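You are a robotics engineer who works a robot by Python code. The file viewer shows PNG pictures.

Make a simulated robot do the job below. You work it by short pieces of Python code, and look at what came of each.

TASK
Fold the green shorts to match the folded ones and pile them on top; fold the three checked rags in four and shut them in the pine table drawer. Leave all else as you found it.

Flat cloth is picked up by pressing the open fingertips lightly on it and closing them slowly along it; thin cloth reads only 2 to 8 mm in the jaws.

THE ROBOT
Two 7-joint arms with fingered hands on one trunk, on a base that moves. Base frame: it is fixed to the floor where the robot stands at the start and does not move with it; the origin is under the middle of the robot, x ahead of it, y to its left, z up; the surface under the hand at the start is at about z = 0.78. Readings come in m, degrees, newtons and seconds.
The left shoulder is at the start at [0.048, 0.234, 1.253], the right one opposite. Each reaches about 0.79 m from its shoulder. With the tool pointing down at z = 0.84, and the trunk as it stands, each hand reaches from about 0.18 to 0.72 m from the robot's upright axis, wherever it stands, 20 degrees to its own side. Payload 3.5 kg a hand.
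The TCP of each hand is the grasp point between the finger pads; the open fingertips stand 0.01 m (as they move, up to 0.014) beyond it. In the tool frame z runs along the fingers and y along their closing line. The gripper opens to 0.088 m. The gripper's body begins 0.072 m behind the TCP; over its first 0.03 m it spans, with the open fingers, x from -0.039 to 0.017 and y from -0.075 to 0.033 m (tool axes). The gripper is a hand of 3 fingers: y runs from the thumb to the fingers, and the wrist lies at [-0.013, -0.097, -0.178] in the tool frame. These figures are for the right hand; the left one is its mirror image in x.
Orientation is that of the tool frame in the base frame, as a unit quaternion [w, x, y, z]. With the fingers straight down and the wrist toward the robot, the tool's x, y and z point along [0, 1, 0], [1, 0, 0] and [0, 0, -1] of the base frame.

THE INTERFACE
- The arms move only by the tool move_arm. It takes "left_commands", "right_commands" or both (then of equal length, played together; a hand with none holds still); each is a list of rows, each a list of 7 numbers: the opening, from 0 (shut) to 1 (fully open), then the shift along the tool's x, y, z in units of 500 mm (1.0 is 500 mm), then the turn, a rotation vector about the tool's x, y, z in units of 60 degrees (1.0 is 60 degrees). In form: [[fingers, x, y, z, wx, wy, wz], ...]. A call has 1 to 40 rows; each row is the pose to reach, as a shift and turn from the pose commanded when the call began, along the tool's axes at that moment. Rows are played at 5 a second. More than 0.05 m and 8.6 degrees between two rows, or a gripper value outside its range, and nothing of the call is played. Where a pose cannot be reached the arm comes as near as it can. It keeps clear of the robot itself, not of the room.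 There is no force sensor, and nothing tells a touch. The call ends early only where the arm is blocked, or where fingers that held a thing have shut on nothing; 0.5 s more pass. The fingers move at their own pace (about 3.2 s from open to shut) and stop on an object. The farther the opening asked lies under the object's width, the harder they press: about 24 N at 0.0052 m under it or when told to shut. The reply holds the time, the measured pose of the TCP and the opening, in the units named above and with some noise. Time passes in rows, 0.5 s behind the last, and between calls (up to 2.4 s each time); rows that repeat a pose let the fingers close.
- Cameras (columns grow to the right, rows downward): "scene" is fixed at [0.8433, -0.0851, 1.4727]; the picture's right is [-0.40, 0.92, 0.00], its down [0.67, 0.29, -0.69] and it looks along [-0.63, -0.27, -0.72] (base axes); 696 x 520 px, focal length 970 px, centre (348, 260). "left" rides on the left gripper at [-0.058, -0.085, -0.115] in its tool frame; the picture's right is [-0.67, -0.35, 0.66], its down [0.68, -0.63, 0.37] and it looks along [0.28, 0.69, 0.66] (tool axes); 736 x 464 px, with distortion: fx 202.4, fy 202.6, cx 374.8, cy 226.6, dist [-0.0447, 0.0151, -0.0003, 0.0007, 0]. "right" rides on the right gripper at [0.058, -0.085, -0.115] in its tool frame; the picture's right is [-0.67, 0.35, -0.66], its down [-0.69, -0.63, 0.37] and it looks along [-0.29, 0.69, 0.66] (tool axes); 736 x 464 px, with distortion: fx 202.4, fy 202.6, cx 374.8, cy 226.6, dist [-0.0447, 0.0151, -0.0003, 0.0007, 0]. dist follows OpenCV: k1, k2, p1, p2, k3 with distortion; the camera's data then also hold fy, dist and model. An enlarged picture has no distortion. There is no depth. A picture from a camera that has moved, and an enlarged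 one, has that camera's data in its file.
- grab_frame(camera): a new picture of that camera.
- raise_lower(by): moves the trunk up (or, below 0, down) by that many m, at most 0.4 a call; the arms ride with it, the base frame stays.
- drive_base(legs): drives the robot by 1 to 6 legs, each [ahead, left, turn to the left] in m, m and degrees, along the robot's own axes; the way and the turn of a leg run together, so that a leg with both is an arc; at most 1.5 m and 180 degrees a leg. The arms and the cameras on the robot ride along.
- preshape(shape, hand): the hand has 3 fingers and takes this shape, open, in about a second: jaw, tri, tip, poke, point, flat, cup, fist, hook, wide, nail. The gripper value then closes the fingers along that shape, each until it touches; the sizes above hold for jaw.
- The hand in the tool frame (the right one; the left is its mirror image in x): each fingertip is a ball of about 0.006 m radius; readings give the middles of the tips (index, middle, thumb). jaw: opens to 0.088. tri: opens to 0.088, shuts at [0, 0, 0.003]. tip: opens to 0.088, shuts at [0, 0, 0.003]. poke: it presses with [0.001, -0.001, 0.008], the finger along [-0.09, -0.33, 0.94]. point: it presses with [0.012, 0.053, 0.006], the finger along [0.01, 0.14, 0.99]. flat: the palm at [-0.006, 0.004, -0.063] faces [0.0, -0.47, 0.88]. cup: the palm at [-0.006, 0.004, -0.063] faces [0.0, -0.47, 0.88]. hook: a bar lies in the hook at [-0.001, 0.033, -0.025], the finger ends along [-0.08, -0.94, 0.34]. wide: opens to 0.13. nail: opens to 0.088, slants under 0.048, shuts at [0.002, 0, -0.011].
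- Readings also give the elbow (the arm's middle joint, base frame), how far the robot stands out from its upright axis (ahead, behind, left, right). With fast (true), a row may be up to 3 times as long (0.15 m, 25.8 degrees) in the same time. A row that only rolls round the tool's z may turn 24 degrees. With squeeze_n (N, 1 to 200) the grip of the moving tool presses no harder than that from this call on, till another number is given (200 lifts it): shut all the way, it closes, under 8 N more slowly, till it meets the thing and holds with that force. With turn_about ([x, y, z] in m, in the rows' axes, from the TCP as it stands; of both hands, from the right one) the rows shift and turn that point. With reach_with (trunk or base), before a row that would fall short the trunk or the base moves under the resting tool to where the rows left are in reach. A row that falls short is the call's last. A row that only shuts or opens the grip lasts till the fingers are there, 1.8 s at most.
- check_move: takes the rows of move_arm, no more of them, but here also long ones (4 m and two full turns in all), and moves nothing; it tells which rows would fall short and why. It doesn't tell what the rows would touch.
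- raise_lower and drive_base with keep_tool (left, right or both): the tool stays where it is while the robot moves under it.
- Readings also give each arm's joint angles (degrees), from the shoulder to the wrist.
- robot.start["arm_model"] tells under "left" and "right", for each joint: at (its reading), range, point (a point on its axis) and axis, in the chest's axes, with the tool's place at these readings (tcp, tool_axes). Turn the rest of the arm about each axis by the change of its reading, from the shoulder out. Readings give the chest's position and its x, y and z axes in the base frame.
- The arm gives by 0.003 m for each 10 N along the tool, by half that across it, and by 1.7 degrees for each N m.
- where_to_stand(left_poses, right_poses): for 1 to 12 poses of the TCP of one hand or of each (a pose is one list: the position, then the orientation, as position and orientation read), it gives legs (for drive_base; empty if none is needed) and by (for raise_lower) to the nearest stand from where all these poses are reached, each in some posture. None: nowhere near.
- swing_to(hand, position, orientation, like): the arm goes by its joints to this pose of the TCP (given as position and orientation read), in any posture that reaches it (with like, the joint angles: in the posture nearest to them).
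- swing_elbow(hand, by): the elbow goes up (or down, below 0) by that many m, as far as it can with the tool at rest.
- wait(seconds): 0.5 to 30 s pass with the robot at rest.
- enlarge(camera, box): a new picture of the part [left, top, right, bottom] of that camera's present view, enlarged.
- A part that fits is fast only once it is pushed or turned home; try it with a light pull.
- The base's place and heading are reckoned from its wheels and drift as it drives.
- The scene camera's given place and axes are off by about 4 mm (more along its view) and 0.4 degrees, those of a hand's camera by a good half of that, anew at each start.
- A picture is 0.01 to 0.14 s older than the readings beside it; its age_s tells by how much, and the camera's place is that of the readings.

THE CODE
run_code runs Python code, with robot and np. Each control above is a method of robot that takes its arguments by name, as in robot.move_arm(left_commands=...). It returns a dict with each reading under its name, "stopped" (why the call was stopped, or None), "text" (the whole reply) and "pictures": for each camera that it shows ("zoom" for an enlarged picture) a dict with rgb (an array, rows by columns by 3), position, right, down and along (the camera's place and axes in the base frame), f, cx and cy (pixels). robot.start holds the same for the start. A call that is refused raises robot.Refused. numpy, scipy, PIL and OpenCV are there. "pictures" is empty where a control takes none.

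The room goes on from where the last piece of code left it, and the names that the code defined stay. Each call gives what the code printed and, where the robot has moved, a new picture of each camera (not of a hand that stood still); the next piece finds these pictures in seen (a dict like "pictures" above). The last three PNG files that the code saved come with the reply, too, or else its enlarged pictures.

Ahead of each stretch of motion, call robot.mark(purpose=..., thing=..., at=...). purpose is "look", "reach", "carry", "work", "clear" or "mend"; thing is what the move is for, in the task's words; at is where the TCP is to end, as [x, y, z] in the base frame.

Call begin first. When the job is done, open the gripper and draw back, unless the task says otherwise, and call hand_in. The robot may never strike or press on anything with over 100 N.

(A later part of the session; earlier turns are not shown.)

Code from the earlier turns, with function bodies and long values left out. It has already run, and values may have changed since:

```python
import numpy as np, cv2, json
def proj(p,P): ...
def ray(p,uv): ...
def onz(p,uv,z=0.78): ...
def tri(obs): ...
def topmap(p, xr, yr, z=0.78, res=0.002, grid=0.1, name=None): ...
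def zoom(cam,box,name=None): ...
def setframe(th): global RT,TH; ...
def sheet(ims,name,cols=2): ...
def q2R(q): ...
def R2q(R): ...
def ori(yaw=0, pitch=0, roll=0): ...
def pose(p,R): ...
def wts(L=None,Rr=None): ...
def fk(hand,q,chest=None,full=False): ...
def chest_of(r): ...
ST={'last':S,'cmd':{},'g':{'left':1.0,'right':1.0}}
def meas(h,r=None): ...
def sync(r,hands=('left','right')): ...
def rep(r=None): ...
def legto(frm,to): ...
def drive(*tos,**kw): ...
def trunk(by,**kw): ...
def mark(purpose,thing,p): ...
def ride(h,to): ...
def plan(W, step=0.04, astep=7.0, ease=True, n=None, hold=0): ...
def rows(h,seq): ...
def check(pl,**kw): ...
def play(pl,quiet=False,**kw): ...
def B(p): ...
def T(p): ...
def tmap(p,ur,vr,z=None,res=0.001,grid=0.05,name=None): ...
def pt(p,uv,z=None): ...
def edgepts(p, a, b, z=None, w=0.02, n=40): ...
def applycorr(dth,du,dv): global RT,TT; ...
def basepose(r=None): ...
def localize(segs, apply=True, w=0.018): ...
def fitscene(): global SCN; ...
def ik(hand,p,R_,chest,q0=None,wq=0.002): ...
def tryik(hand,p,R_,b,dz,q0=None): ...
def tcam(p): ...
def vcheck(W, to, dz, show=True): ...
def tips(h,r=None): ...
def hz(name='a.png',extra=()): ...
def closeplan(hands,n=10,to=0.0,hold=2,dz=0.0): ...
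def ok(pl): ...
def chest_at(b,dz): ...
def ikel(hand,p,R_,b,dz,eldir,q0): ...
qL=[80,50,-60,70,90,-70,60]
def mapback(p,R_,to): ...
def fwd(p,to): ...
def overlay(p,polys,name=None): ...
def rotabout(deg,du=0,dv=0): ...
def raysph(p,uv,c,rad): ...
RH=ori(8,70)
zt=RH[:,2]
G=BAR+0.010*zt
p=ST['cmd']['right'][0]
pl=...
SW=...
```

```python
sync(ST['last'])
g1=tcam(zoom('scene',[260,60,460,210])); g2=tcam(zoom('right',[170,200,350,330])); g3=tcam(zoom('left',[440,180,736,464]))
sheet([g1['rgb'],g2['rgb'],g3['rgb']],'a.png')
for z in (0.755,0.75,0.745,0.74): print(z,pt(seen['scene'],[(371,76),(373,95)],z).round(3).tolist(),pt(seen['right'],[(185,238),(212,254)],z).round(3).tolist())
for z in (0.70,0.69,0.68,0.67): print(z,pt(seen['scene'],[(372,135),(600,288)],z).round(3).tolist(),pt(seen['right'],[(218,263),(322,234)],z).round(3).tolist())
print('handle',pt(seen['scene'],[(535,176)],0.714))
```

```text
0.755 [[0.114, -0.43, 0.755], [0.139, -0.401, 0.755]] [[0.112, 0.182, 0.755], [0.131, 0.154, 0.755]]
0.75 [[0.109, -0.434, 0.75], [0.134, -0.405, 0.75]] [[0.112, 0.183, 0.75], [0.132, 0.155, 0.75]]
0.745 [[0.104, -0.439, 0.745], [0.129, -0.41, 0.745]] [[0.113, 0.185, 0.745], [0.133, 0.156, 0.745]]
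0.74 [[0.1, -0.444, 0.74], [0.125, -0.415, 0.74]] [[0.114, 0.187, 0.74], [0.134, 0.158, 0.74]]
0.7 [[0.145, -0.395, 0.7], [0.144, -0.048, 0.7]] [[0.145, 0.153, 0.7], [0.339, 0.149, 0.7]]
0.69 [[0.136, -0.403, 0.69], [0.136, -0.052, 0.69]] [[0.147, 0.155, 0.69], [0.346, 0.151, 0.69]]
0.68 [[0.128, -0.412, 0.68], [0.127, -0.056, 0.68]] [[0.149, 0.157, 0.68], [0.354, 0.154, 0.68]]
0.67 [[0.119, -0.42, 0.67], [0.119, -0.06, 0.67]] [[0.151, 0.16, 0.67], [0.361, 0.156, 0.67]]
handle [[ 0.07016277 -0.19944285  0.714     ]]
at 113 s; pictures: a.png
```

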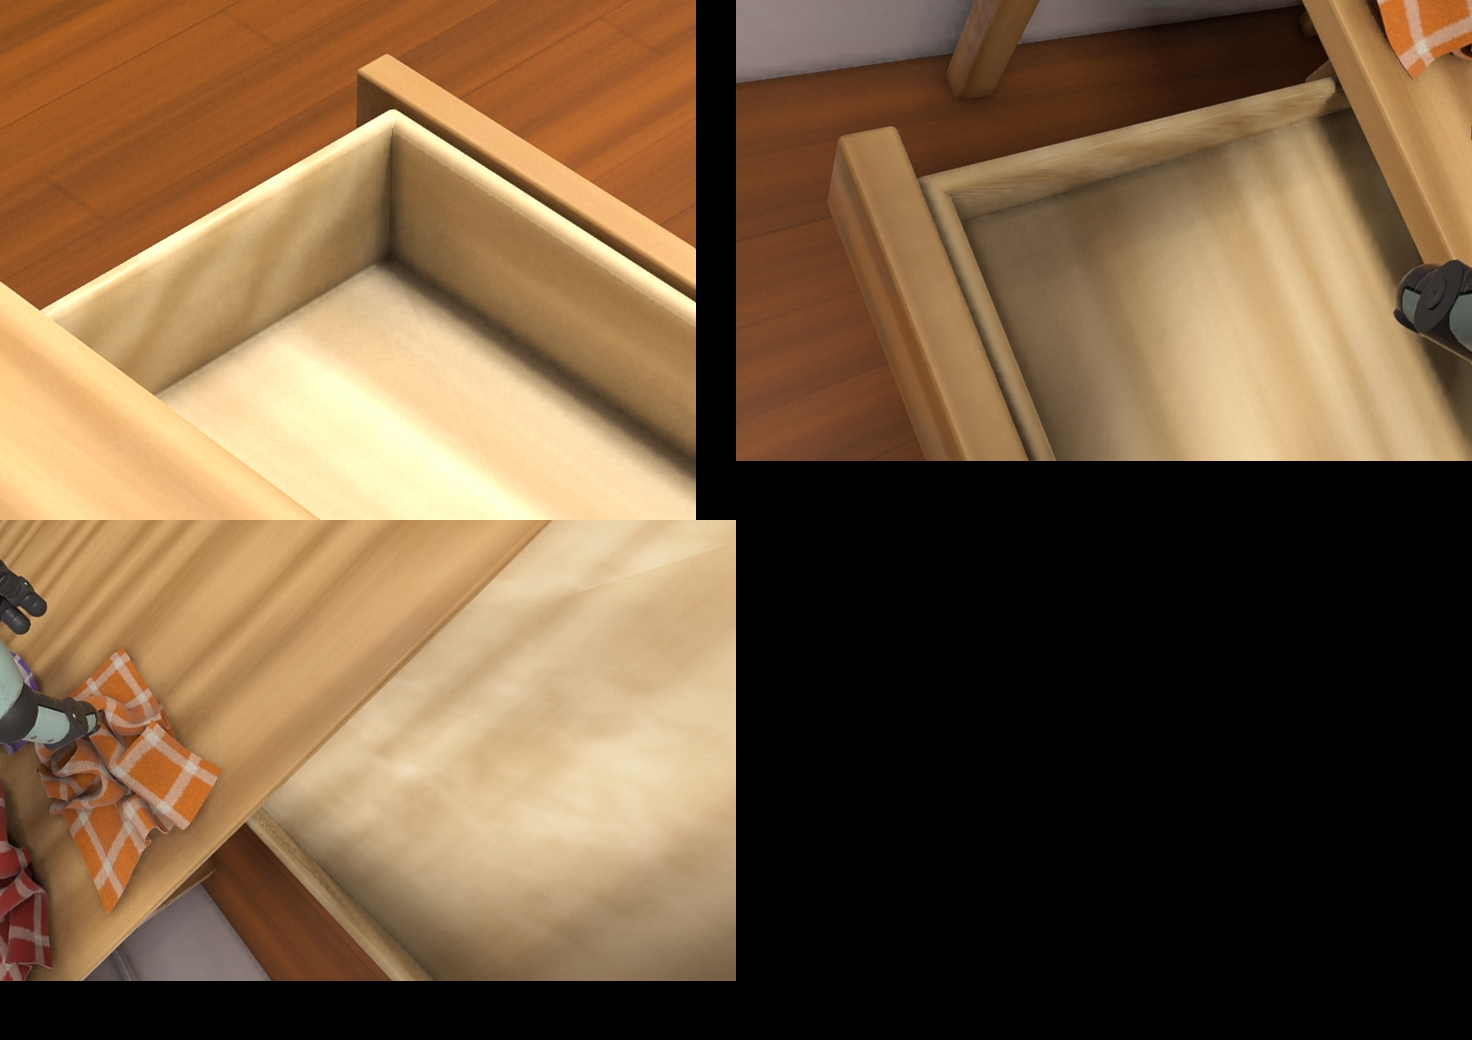

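```python
mark('reach','orange checked rag',ride('right',SW)); r=drive(SW)
RL=ori(-35); RR=ori(38)
pl=plan({'left':[((0.45,0.23,0.95),ori(-20),0.4),((0.340,0.278,0.865),RL,0.36)],'right':[((0.35,0.08,0.92),ori(36),0.36),((0.350,0.148,0.865),RR,0.36)]},step=0.035)
for w in pl['left'][::3]+pl['left'][-1:]: ikel('left',w[0],w[1],basepose(),-0.2,(0,1,0),qL)
check({h:pl[h]+[(pl[h][-1][0]-[0,0,0.077],pl[h][-1][1],0.36)] for h in pl})
```

```text
t 115.3 stopped None base [-0.167 -0.116  8.172] trunk [-0.11, 0.344] out [0.81, 0.26, 0.38, 0.32]
  left [0.556 0.12  0.969] err mm [0. 0. 0.] deg 0.0 w 0.0504 elbow [0.183 0.236 1.144] q [126.3, 45.8, -101.1, 56.5, 120.8, -63.8, 43.1]
  right [0.3546 0.0372 0.9512] err mm [0. 0. 0.] deg 0.0 w 0.0331 elbow [ 0.224 -0.19   0.891] q [81.8, -3.6, -16.4, 99.9, 81.0, -157.6, 92.0]
left err 0.000 q [111.  48. -71.  59. 104. -79.  47.] sh [-0.07  0.13  1.03] elbow [0.191 0.264 1.089] wrist [0.45 0.16 1.15] ext 0.539
left err 0.000 q [102.  67. -64.  78. 110. -77.  35.] sh [-0.07  0.13  1.03] elbow [0.131 0.348 1.076] wrist [0.39 0.24 1.14] ext 0.492
left err 0.000 q [ 87.  80. -52.  92. 116. -75.  22.] sh [-0.08  0.13  1.02] elbow [0.066 0.398 1.053] wrist [0.33 0.3  1.11] ext 0.450
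left err 0.000 q [ 61.  87. -35. 102. 119. -69.   6.] sh [-0.08  0.13  1.02] elbow [0.002 0.425 1.024] wrist [0.28 0.34 1.05] ext 0.413
left err 0.000 q [ 57.  88. -32. 104. 119. -68.   4.] sh [-0.08  0.13  1.02] elbow [-0.006  0.428  1.021] wrist [0.27 0.34 1.04] ext 0.409
12 rows: every row is in reach
at 115 s; pictures: scene, right, left
```

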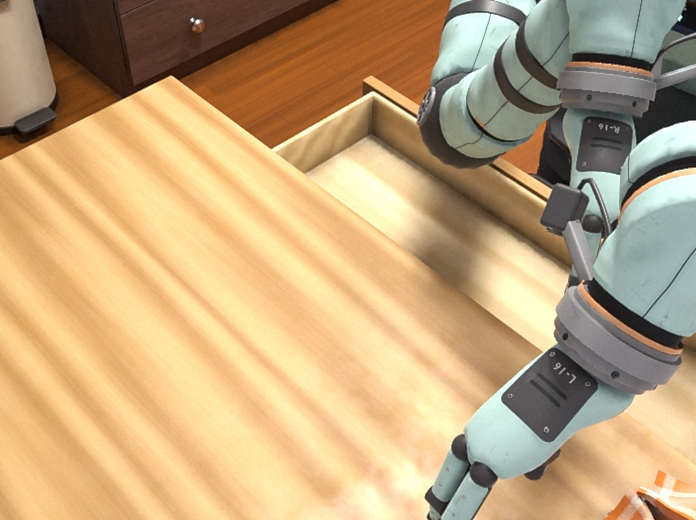

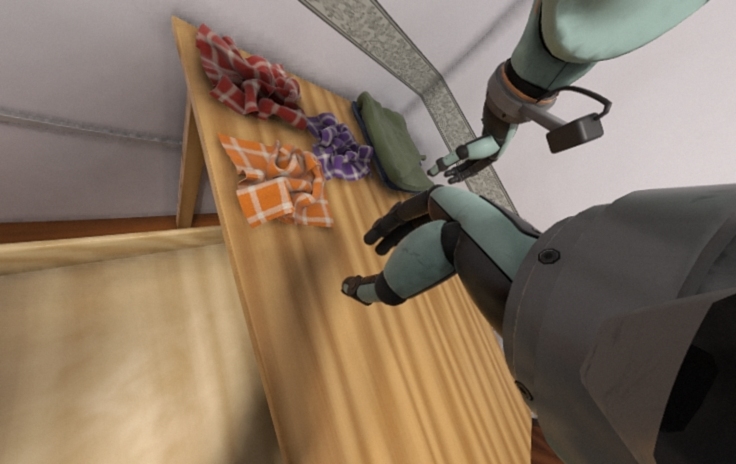

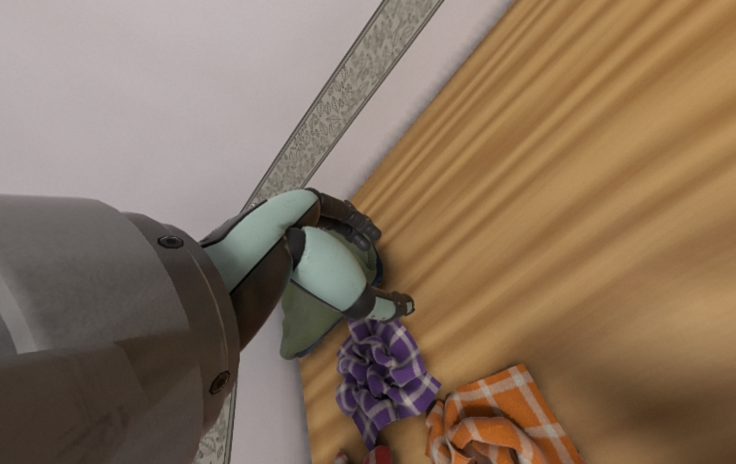

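```python
mark('reach','orange checked rag',(0.35,0.148,0.865)); r=play(pl)
def cornerview(ur,vr,z=0.783,name='a.png',res=0.0004):
    a=tcam(zoom('left',[330,120,620,400])); b=tcam(zoom('right',[130,120,420,400]))
    ms=[]
    for q,h in ((a,'left'),(b,'right')):
        m=tmap(q,ur,vr,z=z,res=res,grid=0.02)
        for t in tips(h): cv2.circle(m,(int((vr[1]-t[1])/res),int((ur[1]-t[0])/res)),int(0.006/res),(0,255,0),1)
        ms.append(m)
    sheet(ms,name); return a,b
h1,h2=cornerview((0.28,0.52),(0.08,0.36))
```

```text
t 118.6 stopped None base [-0.167 -0.116  8.172] trunk [-0.11, 0.344] out [0.61, 0.26, 0.58, 0.31]
  left [0.3394 0.2787 0.8654] err mm [-0.6  0.7  0.4] deg 0.3 w 0.0324 elbow [-0.009  0.416  1.105] q [106.2, 96.5, -94.1, 105.5, 128.6, -48.1, -8.8]
  right [0.3478 0.1462 0.8659] err mm [-2.2 -1.8  0.9] deg 0.2 w 0.0329 elbow [ 0.247 -0.192  0.945] q [93.4, 3.4, -46.5, 77.0, 69.3, -107.7, 80.4]
   ["left joints allow a turn about the tool's z of: [70.0, -140.0]", "right joints allow a turn about the tool's z of: [40.0, -80.0]"]
at 119 s; pictures: scene, right, left, a.png
```

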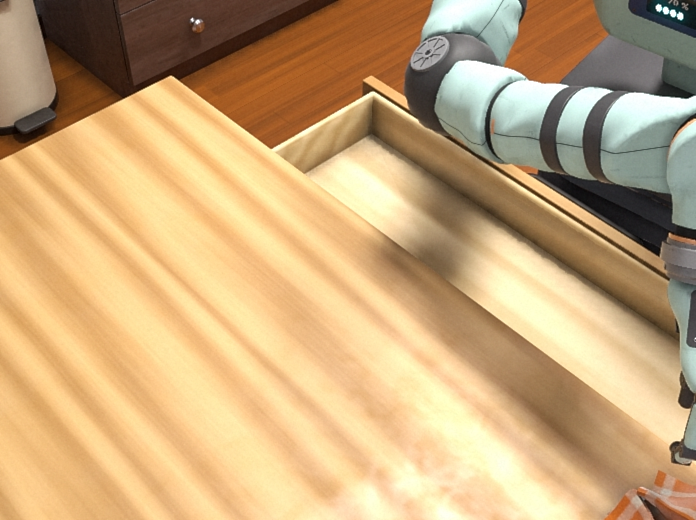

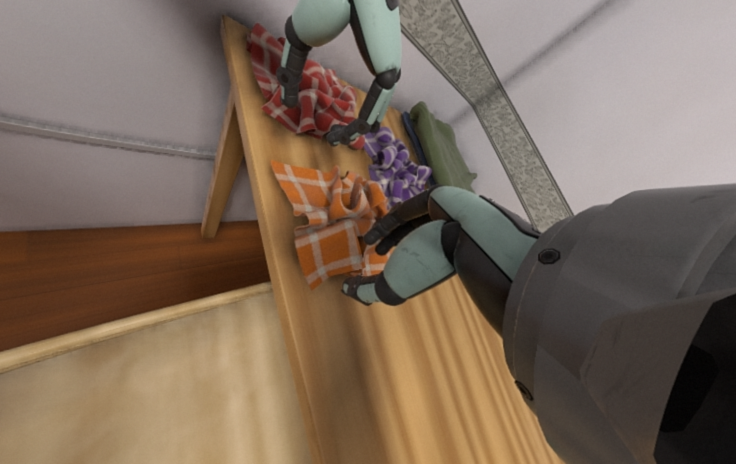

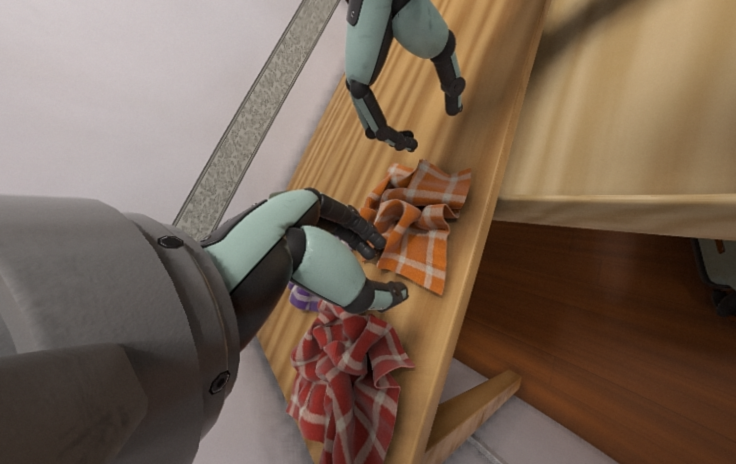

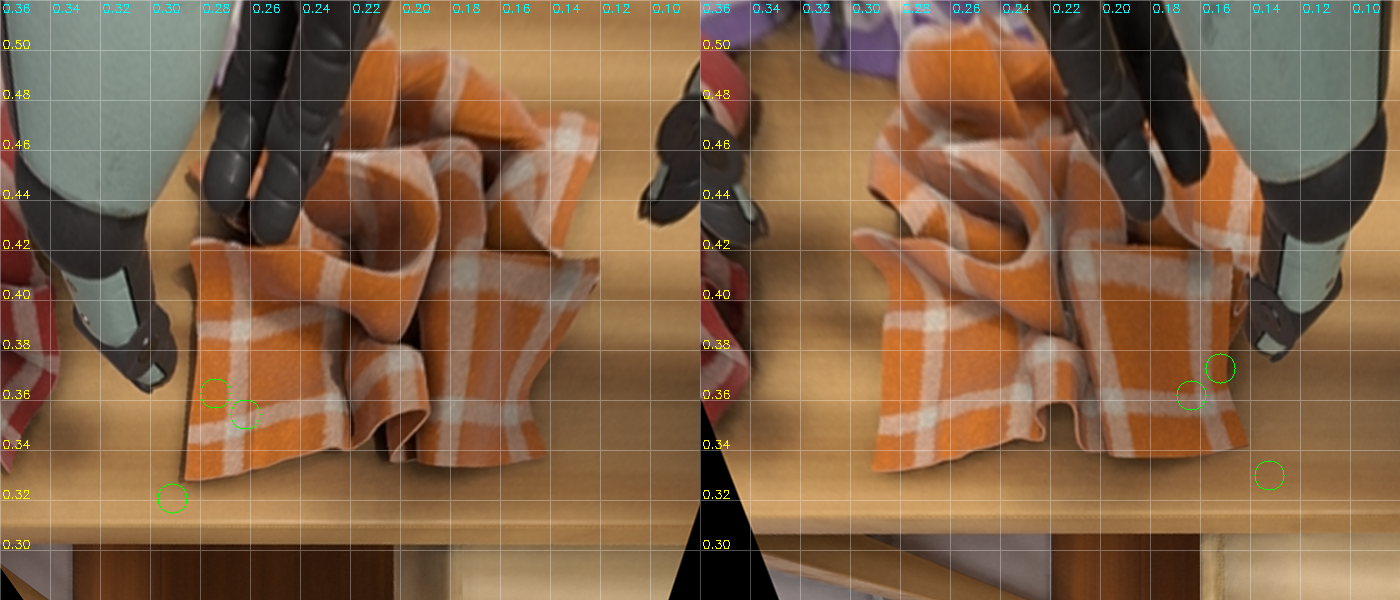

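```python
def cpinch(corner,yaw,g=0.32,inside=0.003,z=0.788,pitch=0,roll=0):
    d=np.array([np.cos(np.radians(yaw)),np.sin(np.radians(yaw))]); xy=np.array(corner[:2])+d*(inside+0.006+g*0.044)
    return np.array([xy[0],xy[1],z]),ori(yaw,pitch,roll),g
def descend(W,thing,close=True,nclose=7):
    pl=plan({h:[(w[0]+[0,0,0.022],w[1],w[2]),w] for h,w in W.items()},step=[0.025,0.01])
    if not check(pl): return None
    mark('reach',thing,list(W.values())[-1][0]); r=play(pl)
    if close and not r['stopped']: r=play(closeplan(tuple(W),n=nclose,hold=1))
    return r
sync(ST['last'])
r=descend({'left':cpinch((0.328,0.286),-40),'right':cpinch((0.341,0.142),44,g=0.3)},'orange checked rag'); hz();
```

```text
7 rows: every row is in reach
t 120.5 stopped None base [-0.167 -0.116  8.172] trunk [-0.11, 0.344] out [0.61, 0.26, 0.57, 0.31]
  left [0.3457 0.2709 0.7896] err mm [ 0.1 -0.2  1.6] deg 0.3 w 0.0271 elbow [0.019 0.414 1.077] q [95.4, 90.1, -93.7, 102.0, 127.0, -38.2, -20.9]
  right [0.3574 0.1581 0.7913] err mm [0.5 0.7 3.3] deg 0.9 w 0.0269 elbow [ 0.237 -0.196  0.911] q [87.2, 2.0, -51.2, 70.7, 59.7, -90.1, 65.8]
   ["left joints allow a turn about the tool's z of: [80.0, -10.0]", "right joints allow a turn about the tool's z of: [40.0, -70.0]"]
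t 124.5 stopped None base [-0.167 -0.116  8.172] trunk [-0.11, 0.344] out [0.6, 0.26, 0.57, 0.31]
  left [0.3455 0.2715 0.789 ] err mm [-0.2  0.3  1. ] deg 0.3 w 0.0 elbow [0.019 0.414 1.077] q [95.4, 90.2, -93.8, 102.0, 127.0, -38.2, -20.9]
  right [0.3569 0.1582 0.7915] err mm [-0.1  0.8  3.5] deg 0.6 w 0.0 elbow [ 0.237 -0.196  0.911] q [87.3, 2.1, -51.1, 70.8, 59.9, -90.3, 65.8]
   ["left joints allow a turn about the tool's z of: [80.0, -10.0]", "right joints allow a turn about the tool's z of: [40.0, -70.0]"]
at 125 s; pictures: scene, right, left, a.png
```

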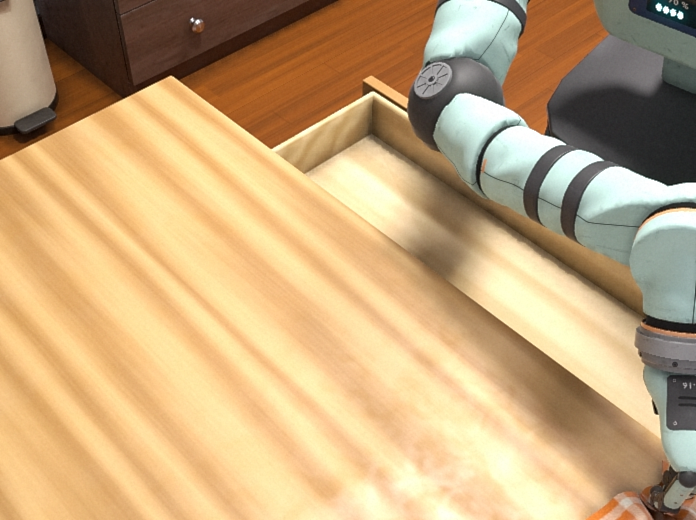

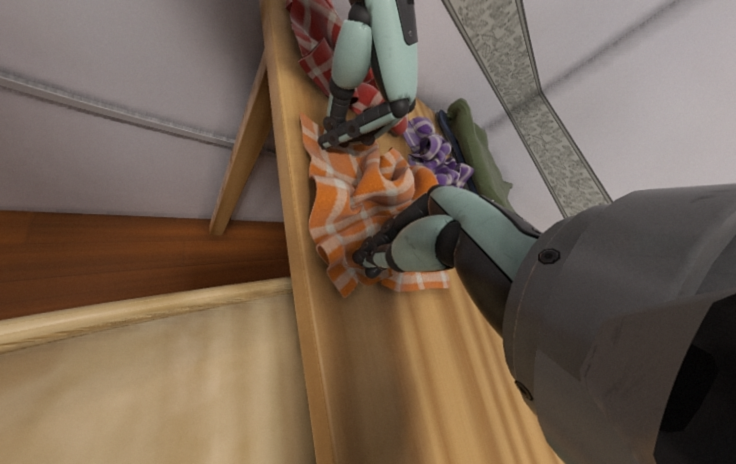

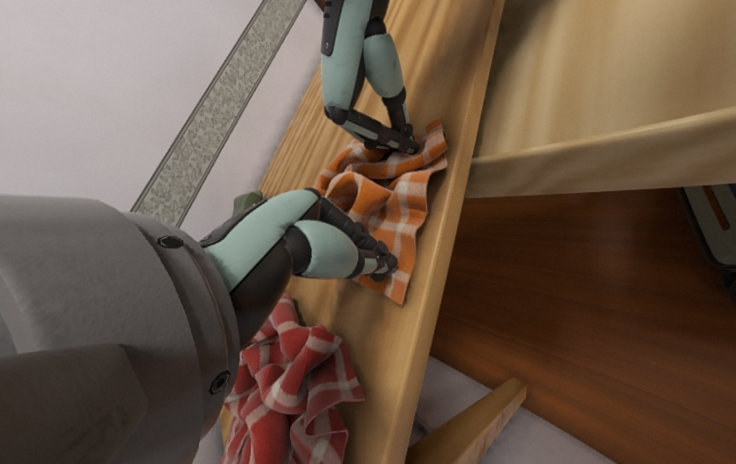

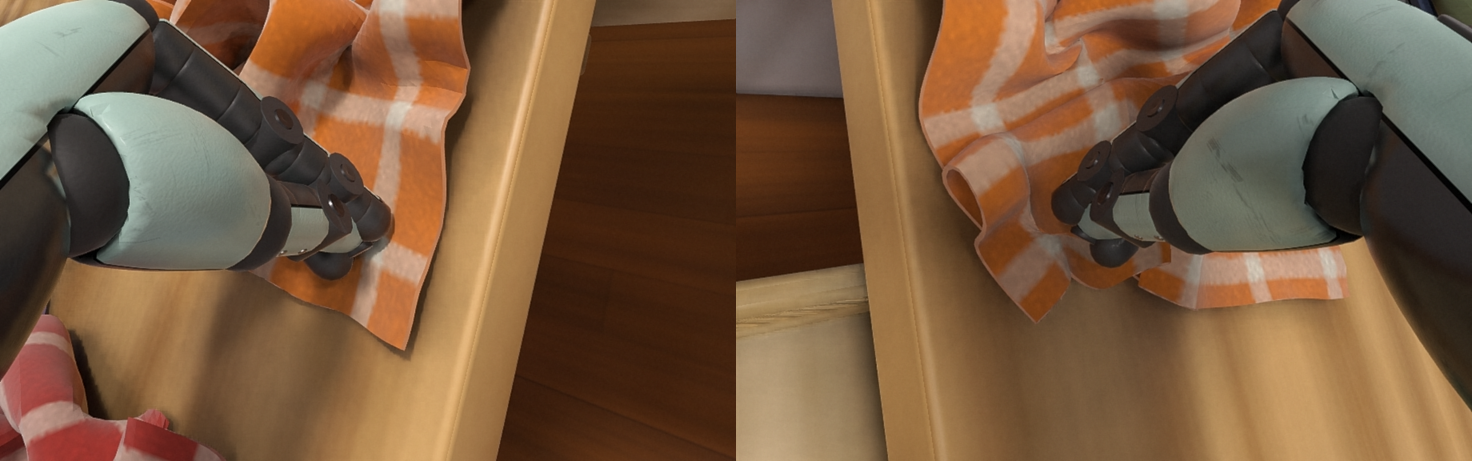

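```python
r=ST['last']
for h in ('left','right'): print(h,r[h+'_fingertips'],tips(h).round(4).tolist())
import os,glob
fs=sorted(glob.glob('/workdir/runs/start0/*')); print(len(fs),[os.path.basename(f) for f in fs[-8:]])
a=zoom('left',[360,90,480,200]); b=zoom('right',[290,70,430,190]); c=zoom('scene',[590,430,696,520])
sheet([a['rgb'],b['rgb'],c['rgb']],'a.png')
```

```text
left [[-0.0058, -0.0009, 0.0025], [0.0093, -0.0017, 0.0025], [0.0015, 0.0005, 0.002]] [[0.3411, 0.2676, 0.7865], [0.3502, 0.2797, 0.7865], [0.3469, 0.2723, 0.787]]
right [[0.0044, 0.0033, 0.0046], [-0.0084, -0.0003, 0.0026], [-0.0005, -0.0015, 0.0032]] [[0.3562, 0.1637, 0.7869], [0.3625, 0.152, 0.7889], [0.3562, 0.1568, 0.7883]]
6 ['a.png', 'b.png', 'c.png', 'now.json', 'pics', 'printed.txt']
at 125 s; pictures: a.png
```

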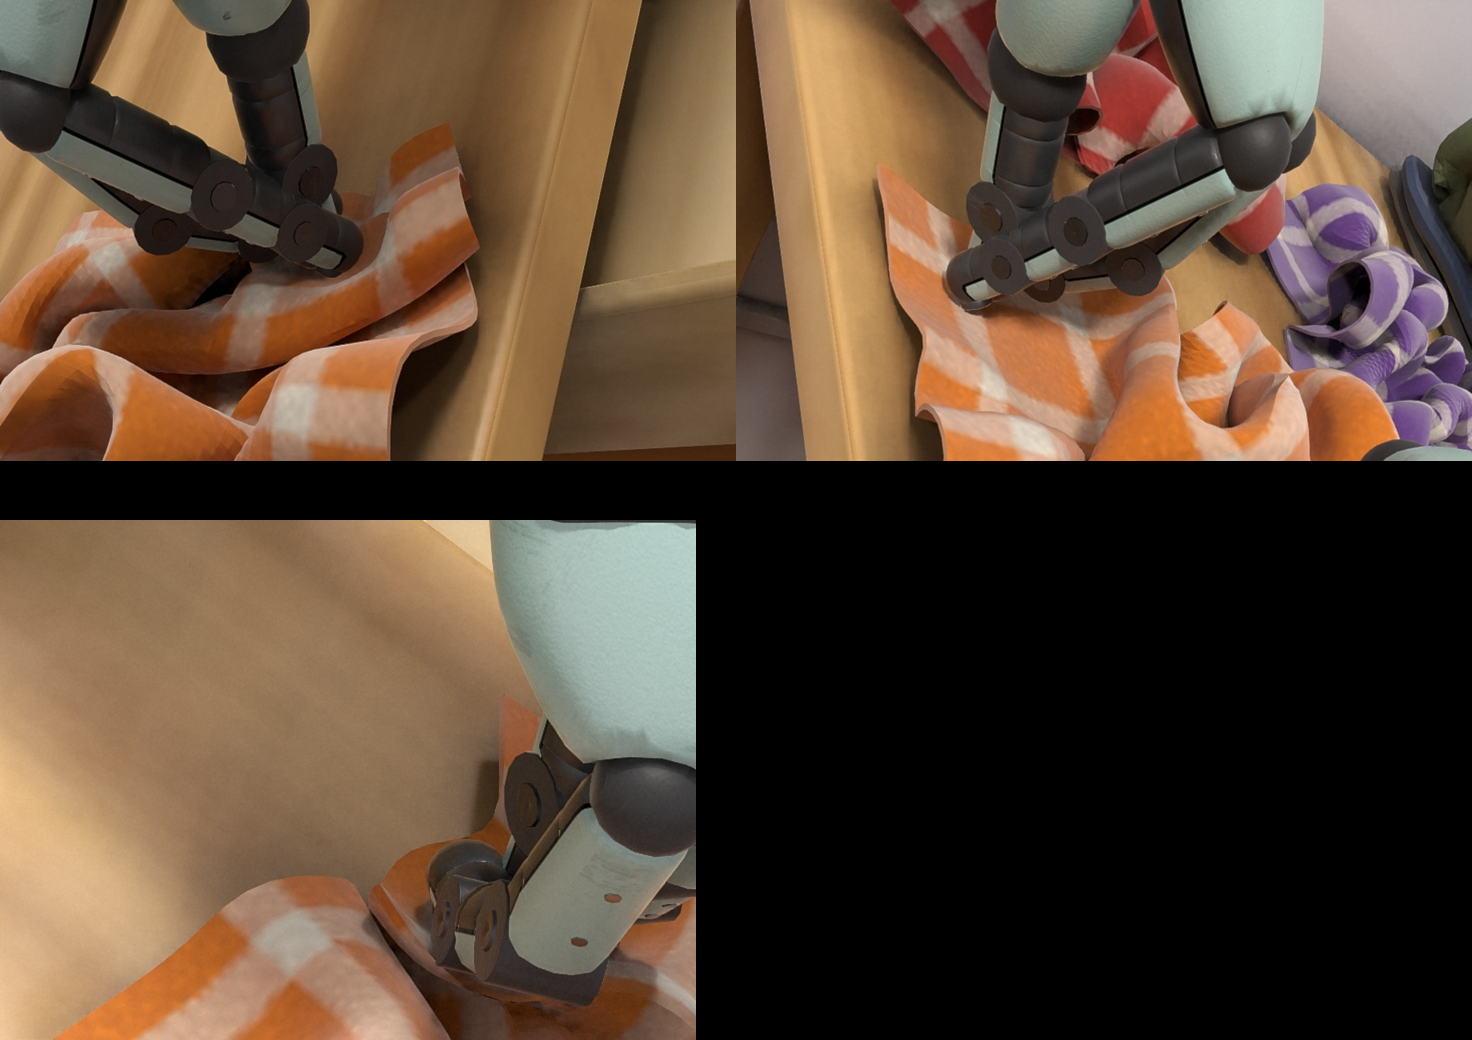

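```python
pl=plan({h:[(ST['cmd'][h][0]+[0,0,0.012],None,0.0),(ST['cmd'][h][0]+[-0.003,0,0.04],None,0.42)] for h in ('left','right')},step=[0.008,0.01])
mark('mend','orange checked rag',pl['right'][-1][0]); r=play(pl)
for h in ('left','right'): print(h,r[h+'_fingertips'],tips(h).round(4).tolist())
h1,h2=cornerview((0.28,0.48),(0.08,0.36))
a=zoom('left',[360,70,500,330]); b=zoom('right',[260,70,440,330]); sheet([a['rgb'],b['rgb']],'b.png')
```

```text
t 126.6 stopped None base [-0.167 -0.116  8.172] trunk [-0.11, 0.344] out [0.61, 0.26, 0.58, 0.31]
  left [0.3433 0.2714 0.8283] err mm [0.6 0.3 0.3] deg 0.3 w 0.0276 elbow [0.006 0.416 1.09 ] q [99.1, 93.2, -91.6, 103.9, 128.8, -44.4, -16.7]
  right [0.3542 0.158  0.8281] err mm [0.3 0.6 0.1] deg 0.5 w 0.0307 elbow [ 0.242 -0.193  0.927] q [90.3, 2.4, -48.3, 72.9, 64.2, -96.4, 68.3]
   ["left joints allow a turn about the tool's z of: [70.0, -140.0]", "right joints allow a turn about the tool's z of: [40.0, -70.0]"]
left [[-0.0051, 0.0227, 0.0035], [0.009, 0.0234, 0.0039], [-0.0008, -0.0216, 0.003]] [[0.3575, 0.253, 0.8248], [0.367, 0.2634, 0.8244], [0.3262, 0.2846, 0.8253]]
right [[0.0055, 0.0225, 0.0041], [-0.0091, 0.0234, 0.003], [-0.0011, -0.0241, 0.0013]] [[0.3666, 0.1777, 0.8241], [0.3774, 0.1678, 0.8253], [0.3378, 0.1404, 0.8266]]
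at 127 s; pictures: scene, right, left, a.png, b.png
```

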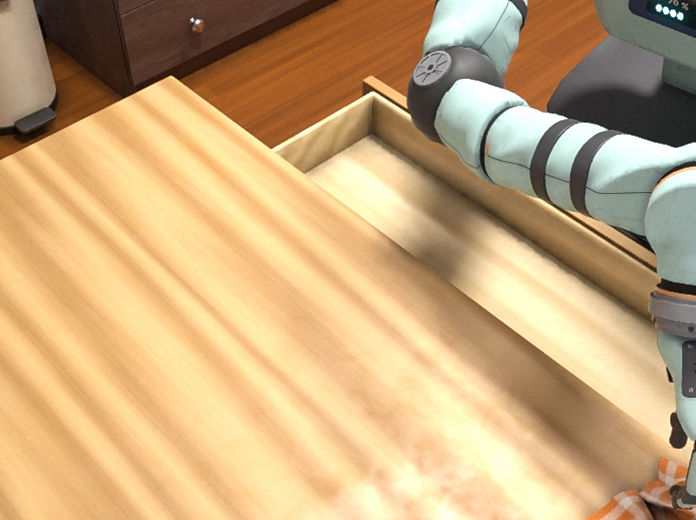

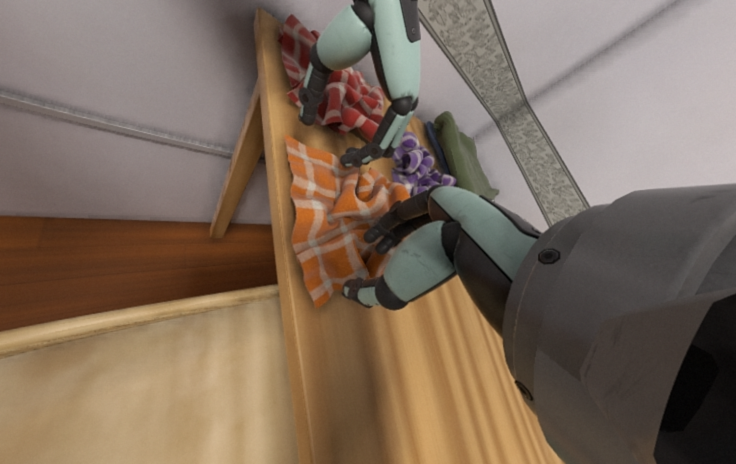

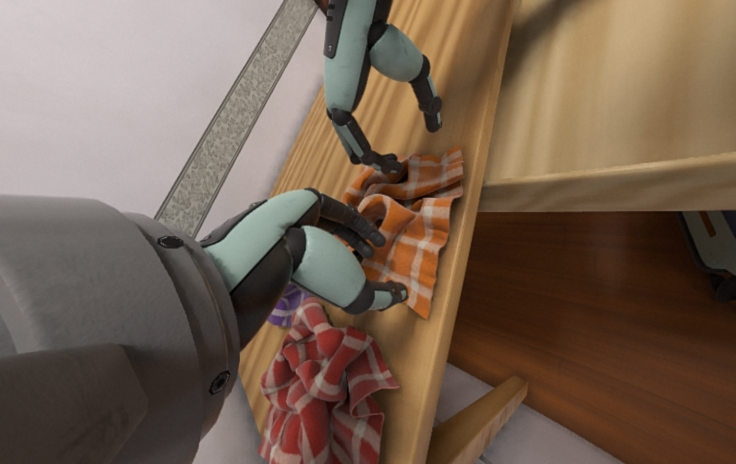

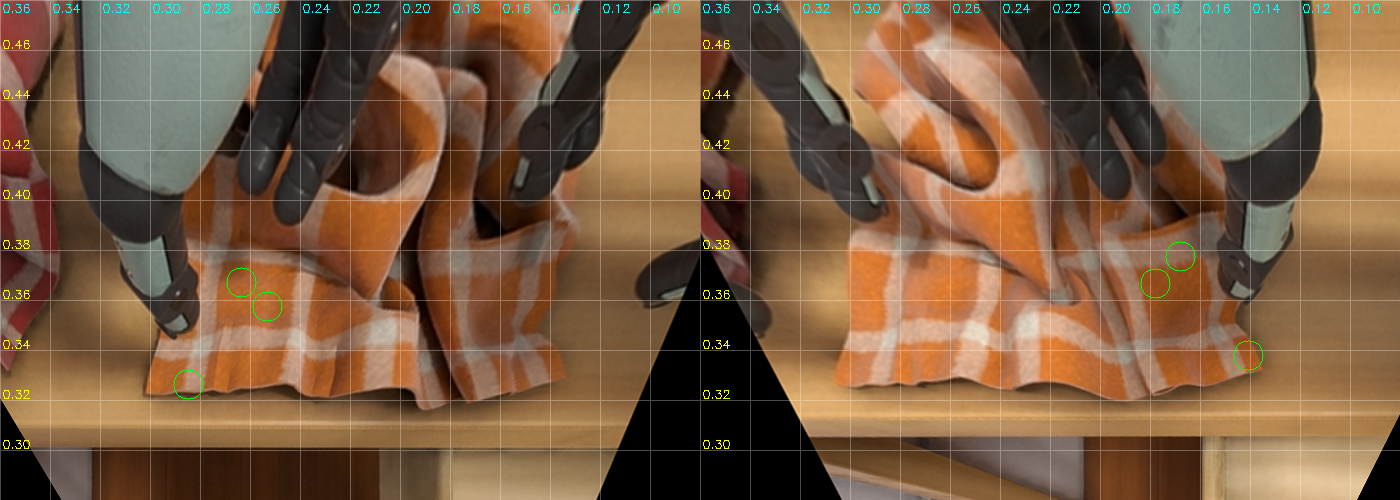

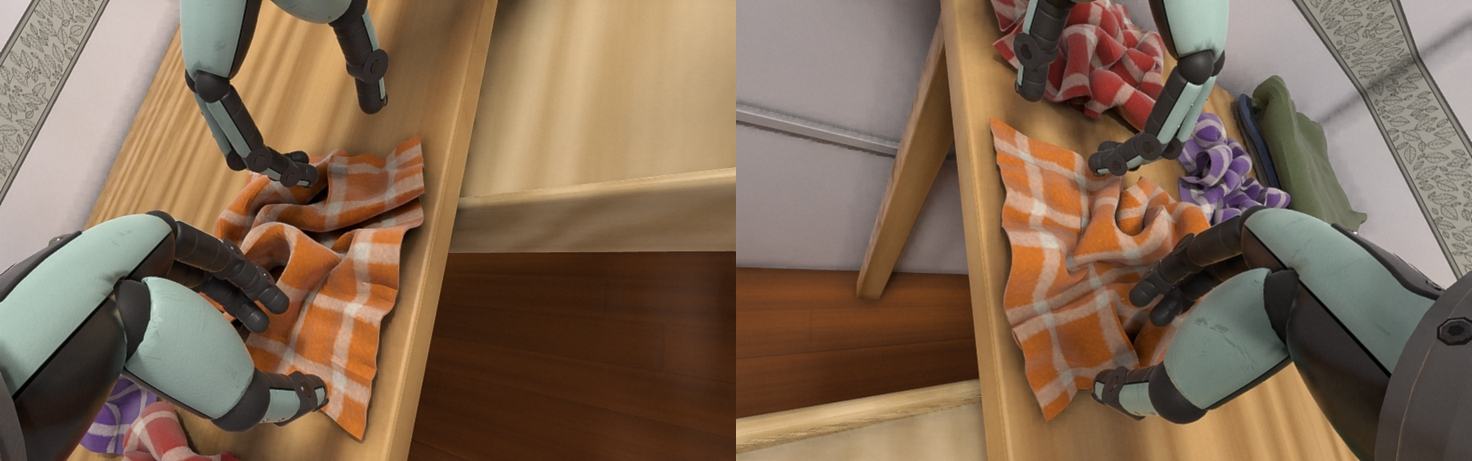

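```python
W={'left':cpinch((0.322,0.301),-42,g=0.38,inside=0.010,pitch=1.8,z=0.7872),'right':cpinch((0.330,0.135),40,g=0.38,inside=0.010,pitch=3.8,z=0.7872)}
pl=plan({h:[(w[0]+[0,0,0.015],w[1],w[2]),w] for h,w in W.items()},step=[0.015,0.008])
mark('mend','orange checked rag',W['right'][0]); r=play(pl)
for h in ('left','right'): print(h,r[h+'_fingertips'],tips(h).round(4).tolist())
a=zoom('left',[350,70,500,330]); b=zoom('right',[260,70,440,330]); sheet([a['rgb'],b['rgb']],'b.png')
```

```text
t 128.2 stopped None base [-0.167 -0.116  8.172] trunk [-0.11, 0.344] out [0.61, 0.26, 0.57, 0.31]
  left [0.346  0.279  0.7897] err mm [-0.4 -0.1  2.5] deg 0.4 w 0.0343 elbow [0.018 0.415 1.075] q [94.3, 90.5, -93.3, 99.9, 133.6, -38.7, -29.5]
  right [0.3541 0.1563 0.7922] err mm [-1.   0.3  5. ] deg 0.2 w 0.0331 elbow [ 0.235 -0.202  0.902] q [85.3, 2.4, -51.8, 74.8, 55.1, -91.8, 72.6]
   ["left joints allow a turn about the tool's z of: [80.0, -10.0]", "right joints allow a turn about the tool's z of: [40.0, -80.0]"]
left [[-0.0051, 0.0227, 0.0035], [0.0089, 0.0221, 0.0044], [0.0014, -0.024, 0.002]] [[0.3595, 0.26, 0.7868], [0.3684, 0.2709, 0.7859], [0.3291, 0.2961, 0.7871]]
right [[0.0048, 0.0229, 0.0037], [-0.0085, 0.0229, 0.0034], [0.0, -0.0222, 0.0026]] [[0.3686, 0.1749, 0.79], [0.3772, 0.1647, 0.7903], [0.3373, 0.1422, 0.7882]]
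at 128 s; pictures: scene, right, left, b.png
```

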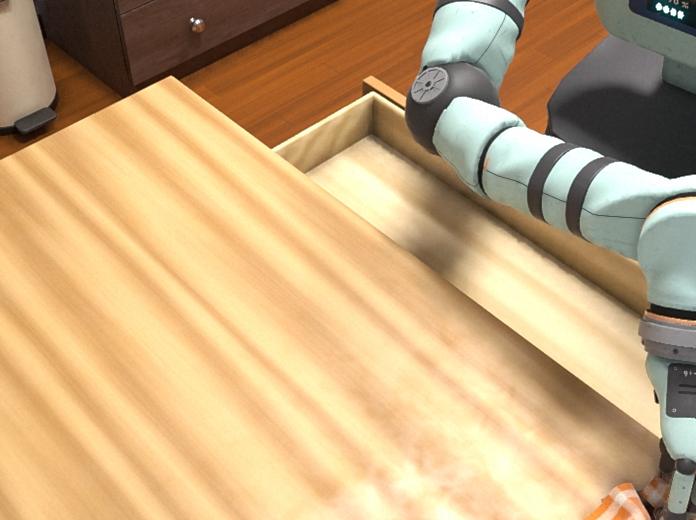

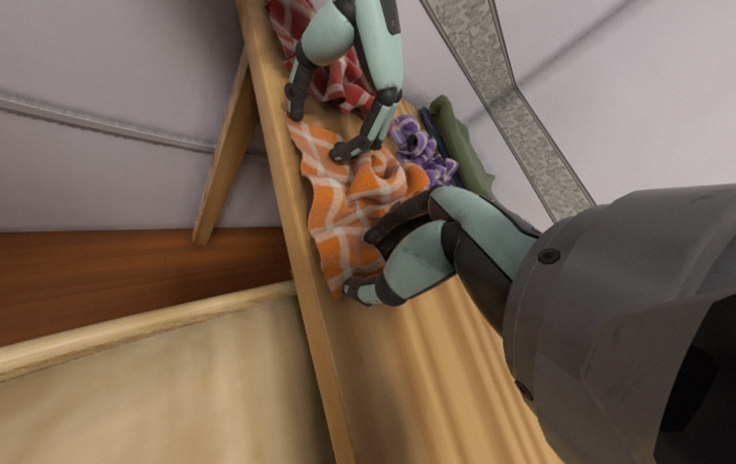

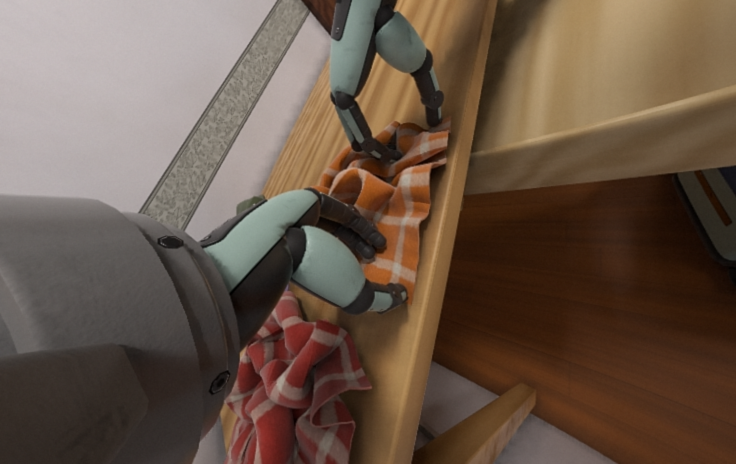

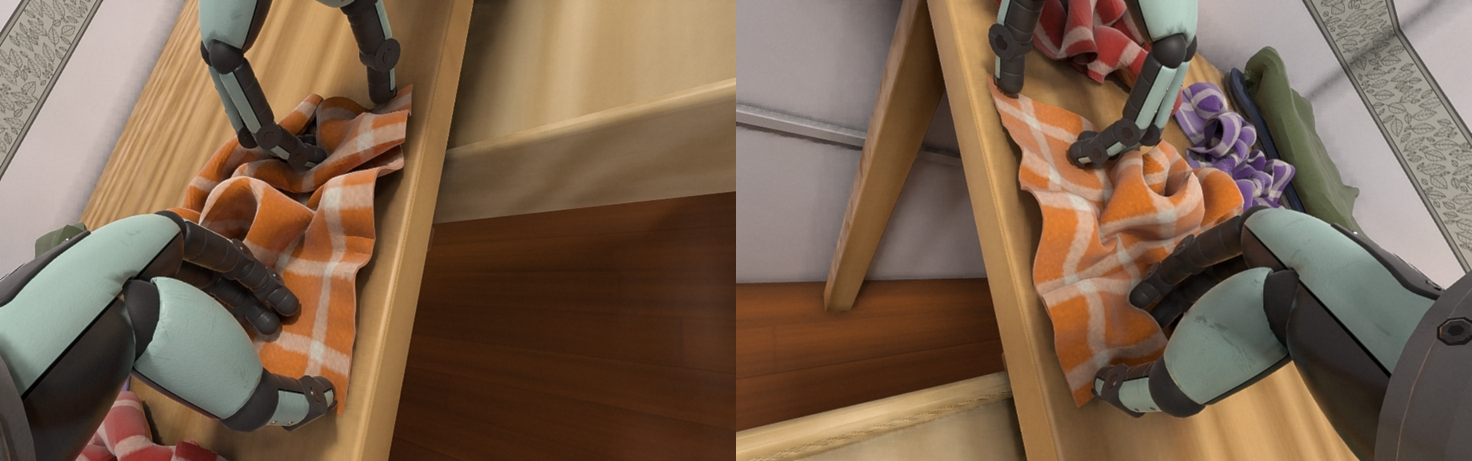

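```python
pl={'left':[(W['left'][0],ori(-42,3.8),g) for g in (0.38,0.38,0.34,0.30,0.26,0.22)],'right':[(W['right'][0]+[0,0,0.0005],ori(40,6.8),g) for g in (0.38,0.38,0.34,0.30,0.26,0.22)]}
r=play(pl)
for h in ('left','right'): print(h,r[h+'_fingertips'],tips(h).round(4).tolist())
a=zoom('left',[350,70,500,330]); b=zoom('right',[260,70,440,330]); sheet([a['rgb'],b['rgb']],'b.png')
```

```text
t 131.2 stopped None base [-0.167 -0.116  8.172] trunk [-0.11, 0.344] out [0.61, 0.26, 0.58, 0.31]
  left [0.3471 0.2792 0.7908] err mm [0.8 0.1 3.6] deg 0.3 w 0.0182 elbow [0.011 0.417 1.073] q [92.5, 91.5, -91.7, 100.4, 135.9, -36.8, -33.1]
  right [0.3551 0.1559 0.7886] err mm [ 0.1 -0.1  0.9] deg 0.2 w 0.0166 elbow [ 0.235 -0.209  0.893] q [83.6, 3.5, -53.2, 77.7, 50.8, -89.7, 73.7]
   ["left joints allow a turn about the tool's z of: [90.0, -10.0]", "right joints allow a turn about the tool's z of: [40.0, -90.0]"]
left [[-0.0045, 0.0165, 0.0022], [0.0096, 0.0163, 0.0035], [-0.0005, -0.0147, 0.0034]] [[0.3565, 0.2648, 0.7897], [0.3658, 0.2753, 0.7884], [0.336, 0.2885, 0.7865]]
right [[0.0035, 0.008, 0.0006], [-0.0098, 0.01, 0.0015], [0.0013, -0.0039, -0.0009]] [[0.359, 0.1637, 0.789], [0.3692, 0.1549, 0.7883], [0.3512, 0.1543, 0.789]]
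at 132 s; pictures: scene, right, left, b.png
```

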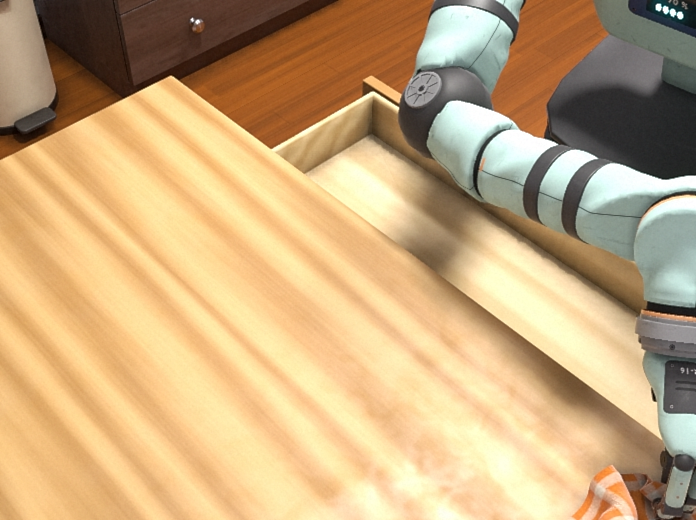

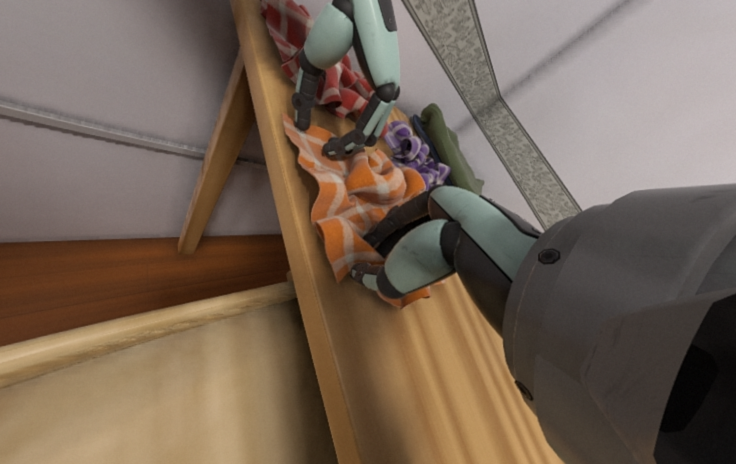

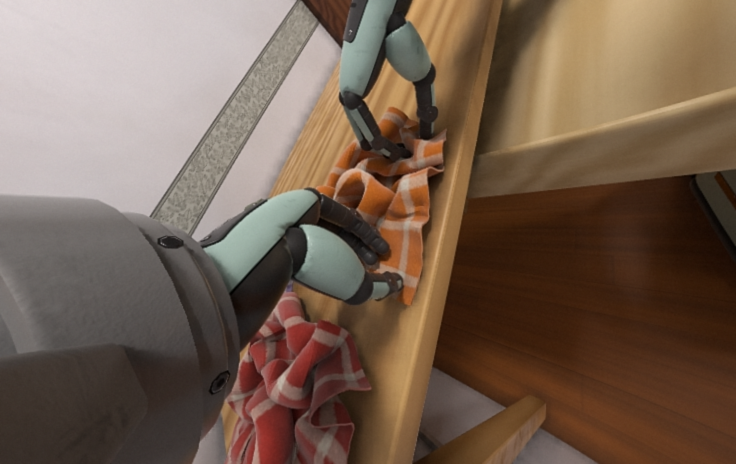

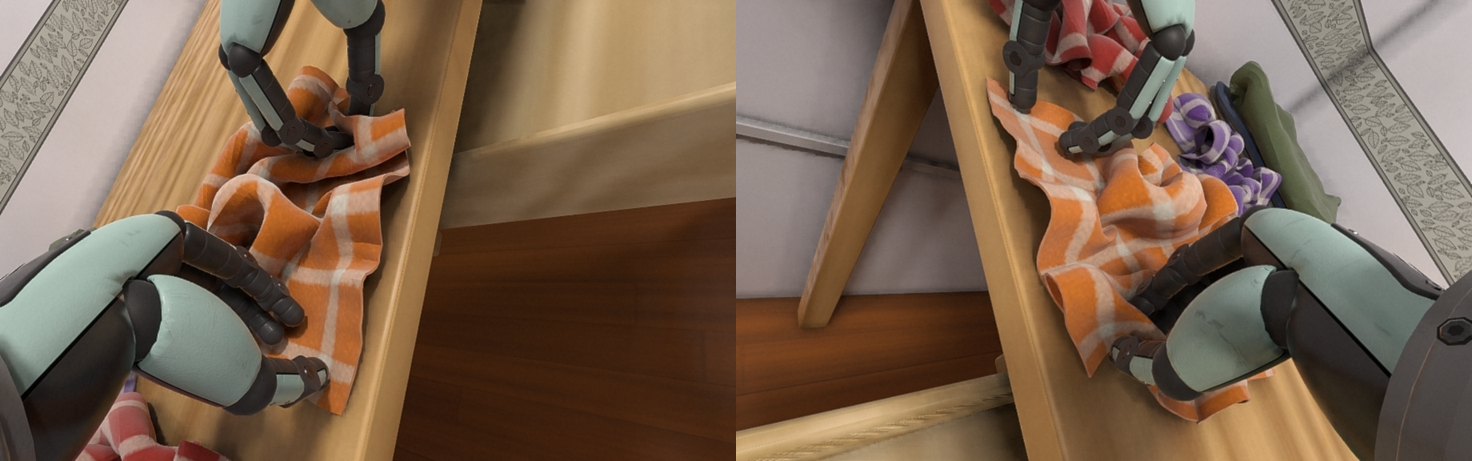

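```python
a=zoom('right',[275,90,385,175]); b=zoom('left',[365,100,465,180]); c=zoom('left',[340,220,440,315]); d=zoom('right',[310,220,420,315]); sheet([a['rgb'],b['rgb'],c['rgb'],d['rgb']],'b.png')
```

```text
at 132 s; pictures: b.png
```

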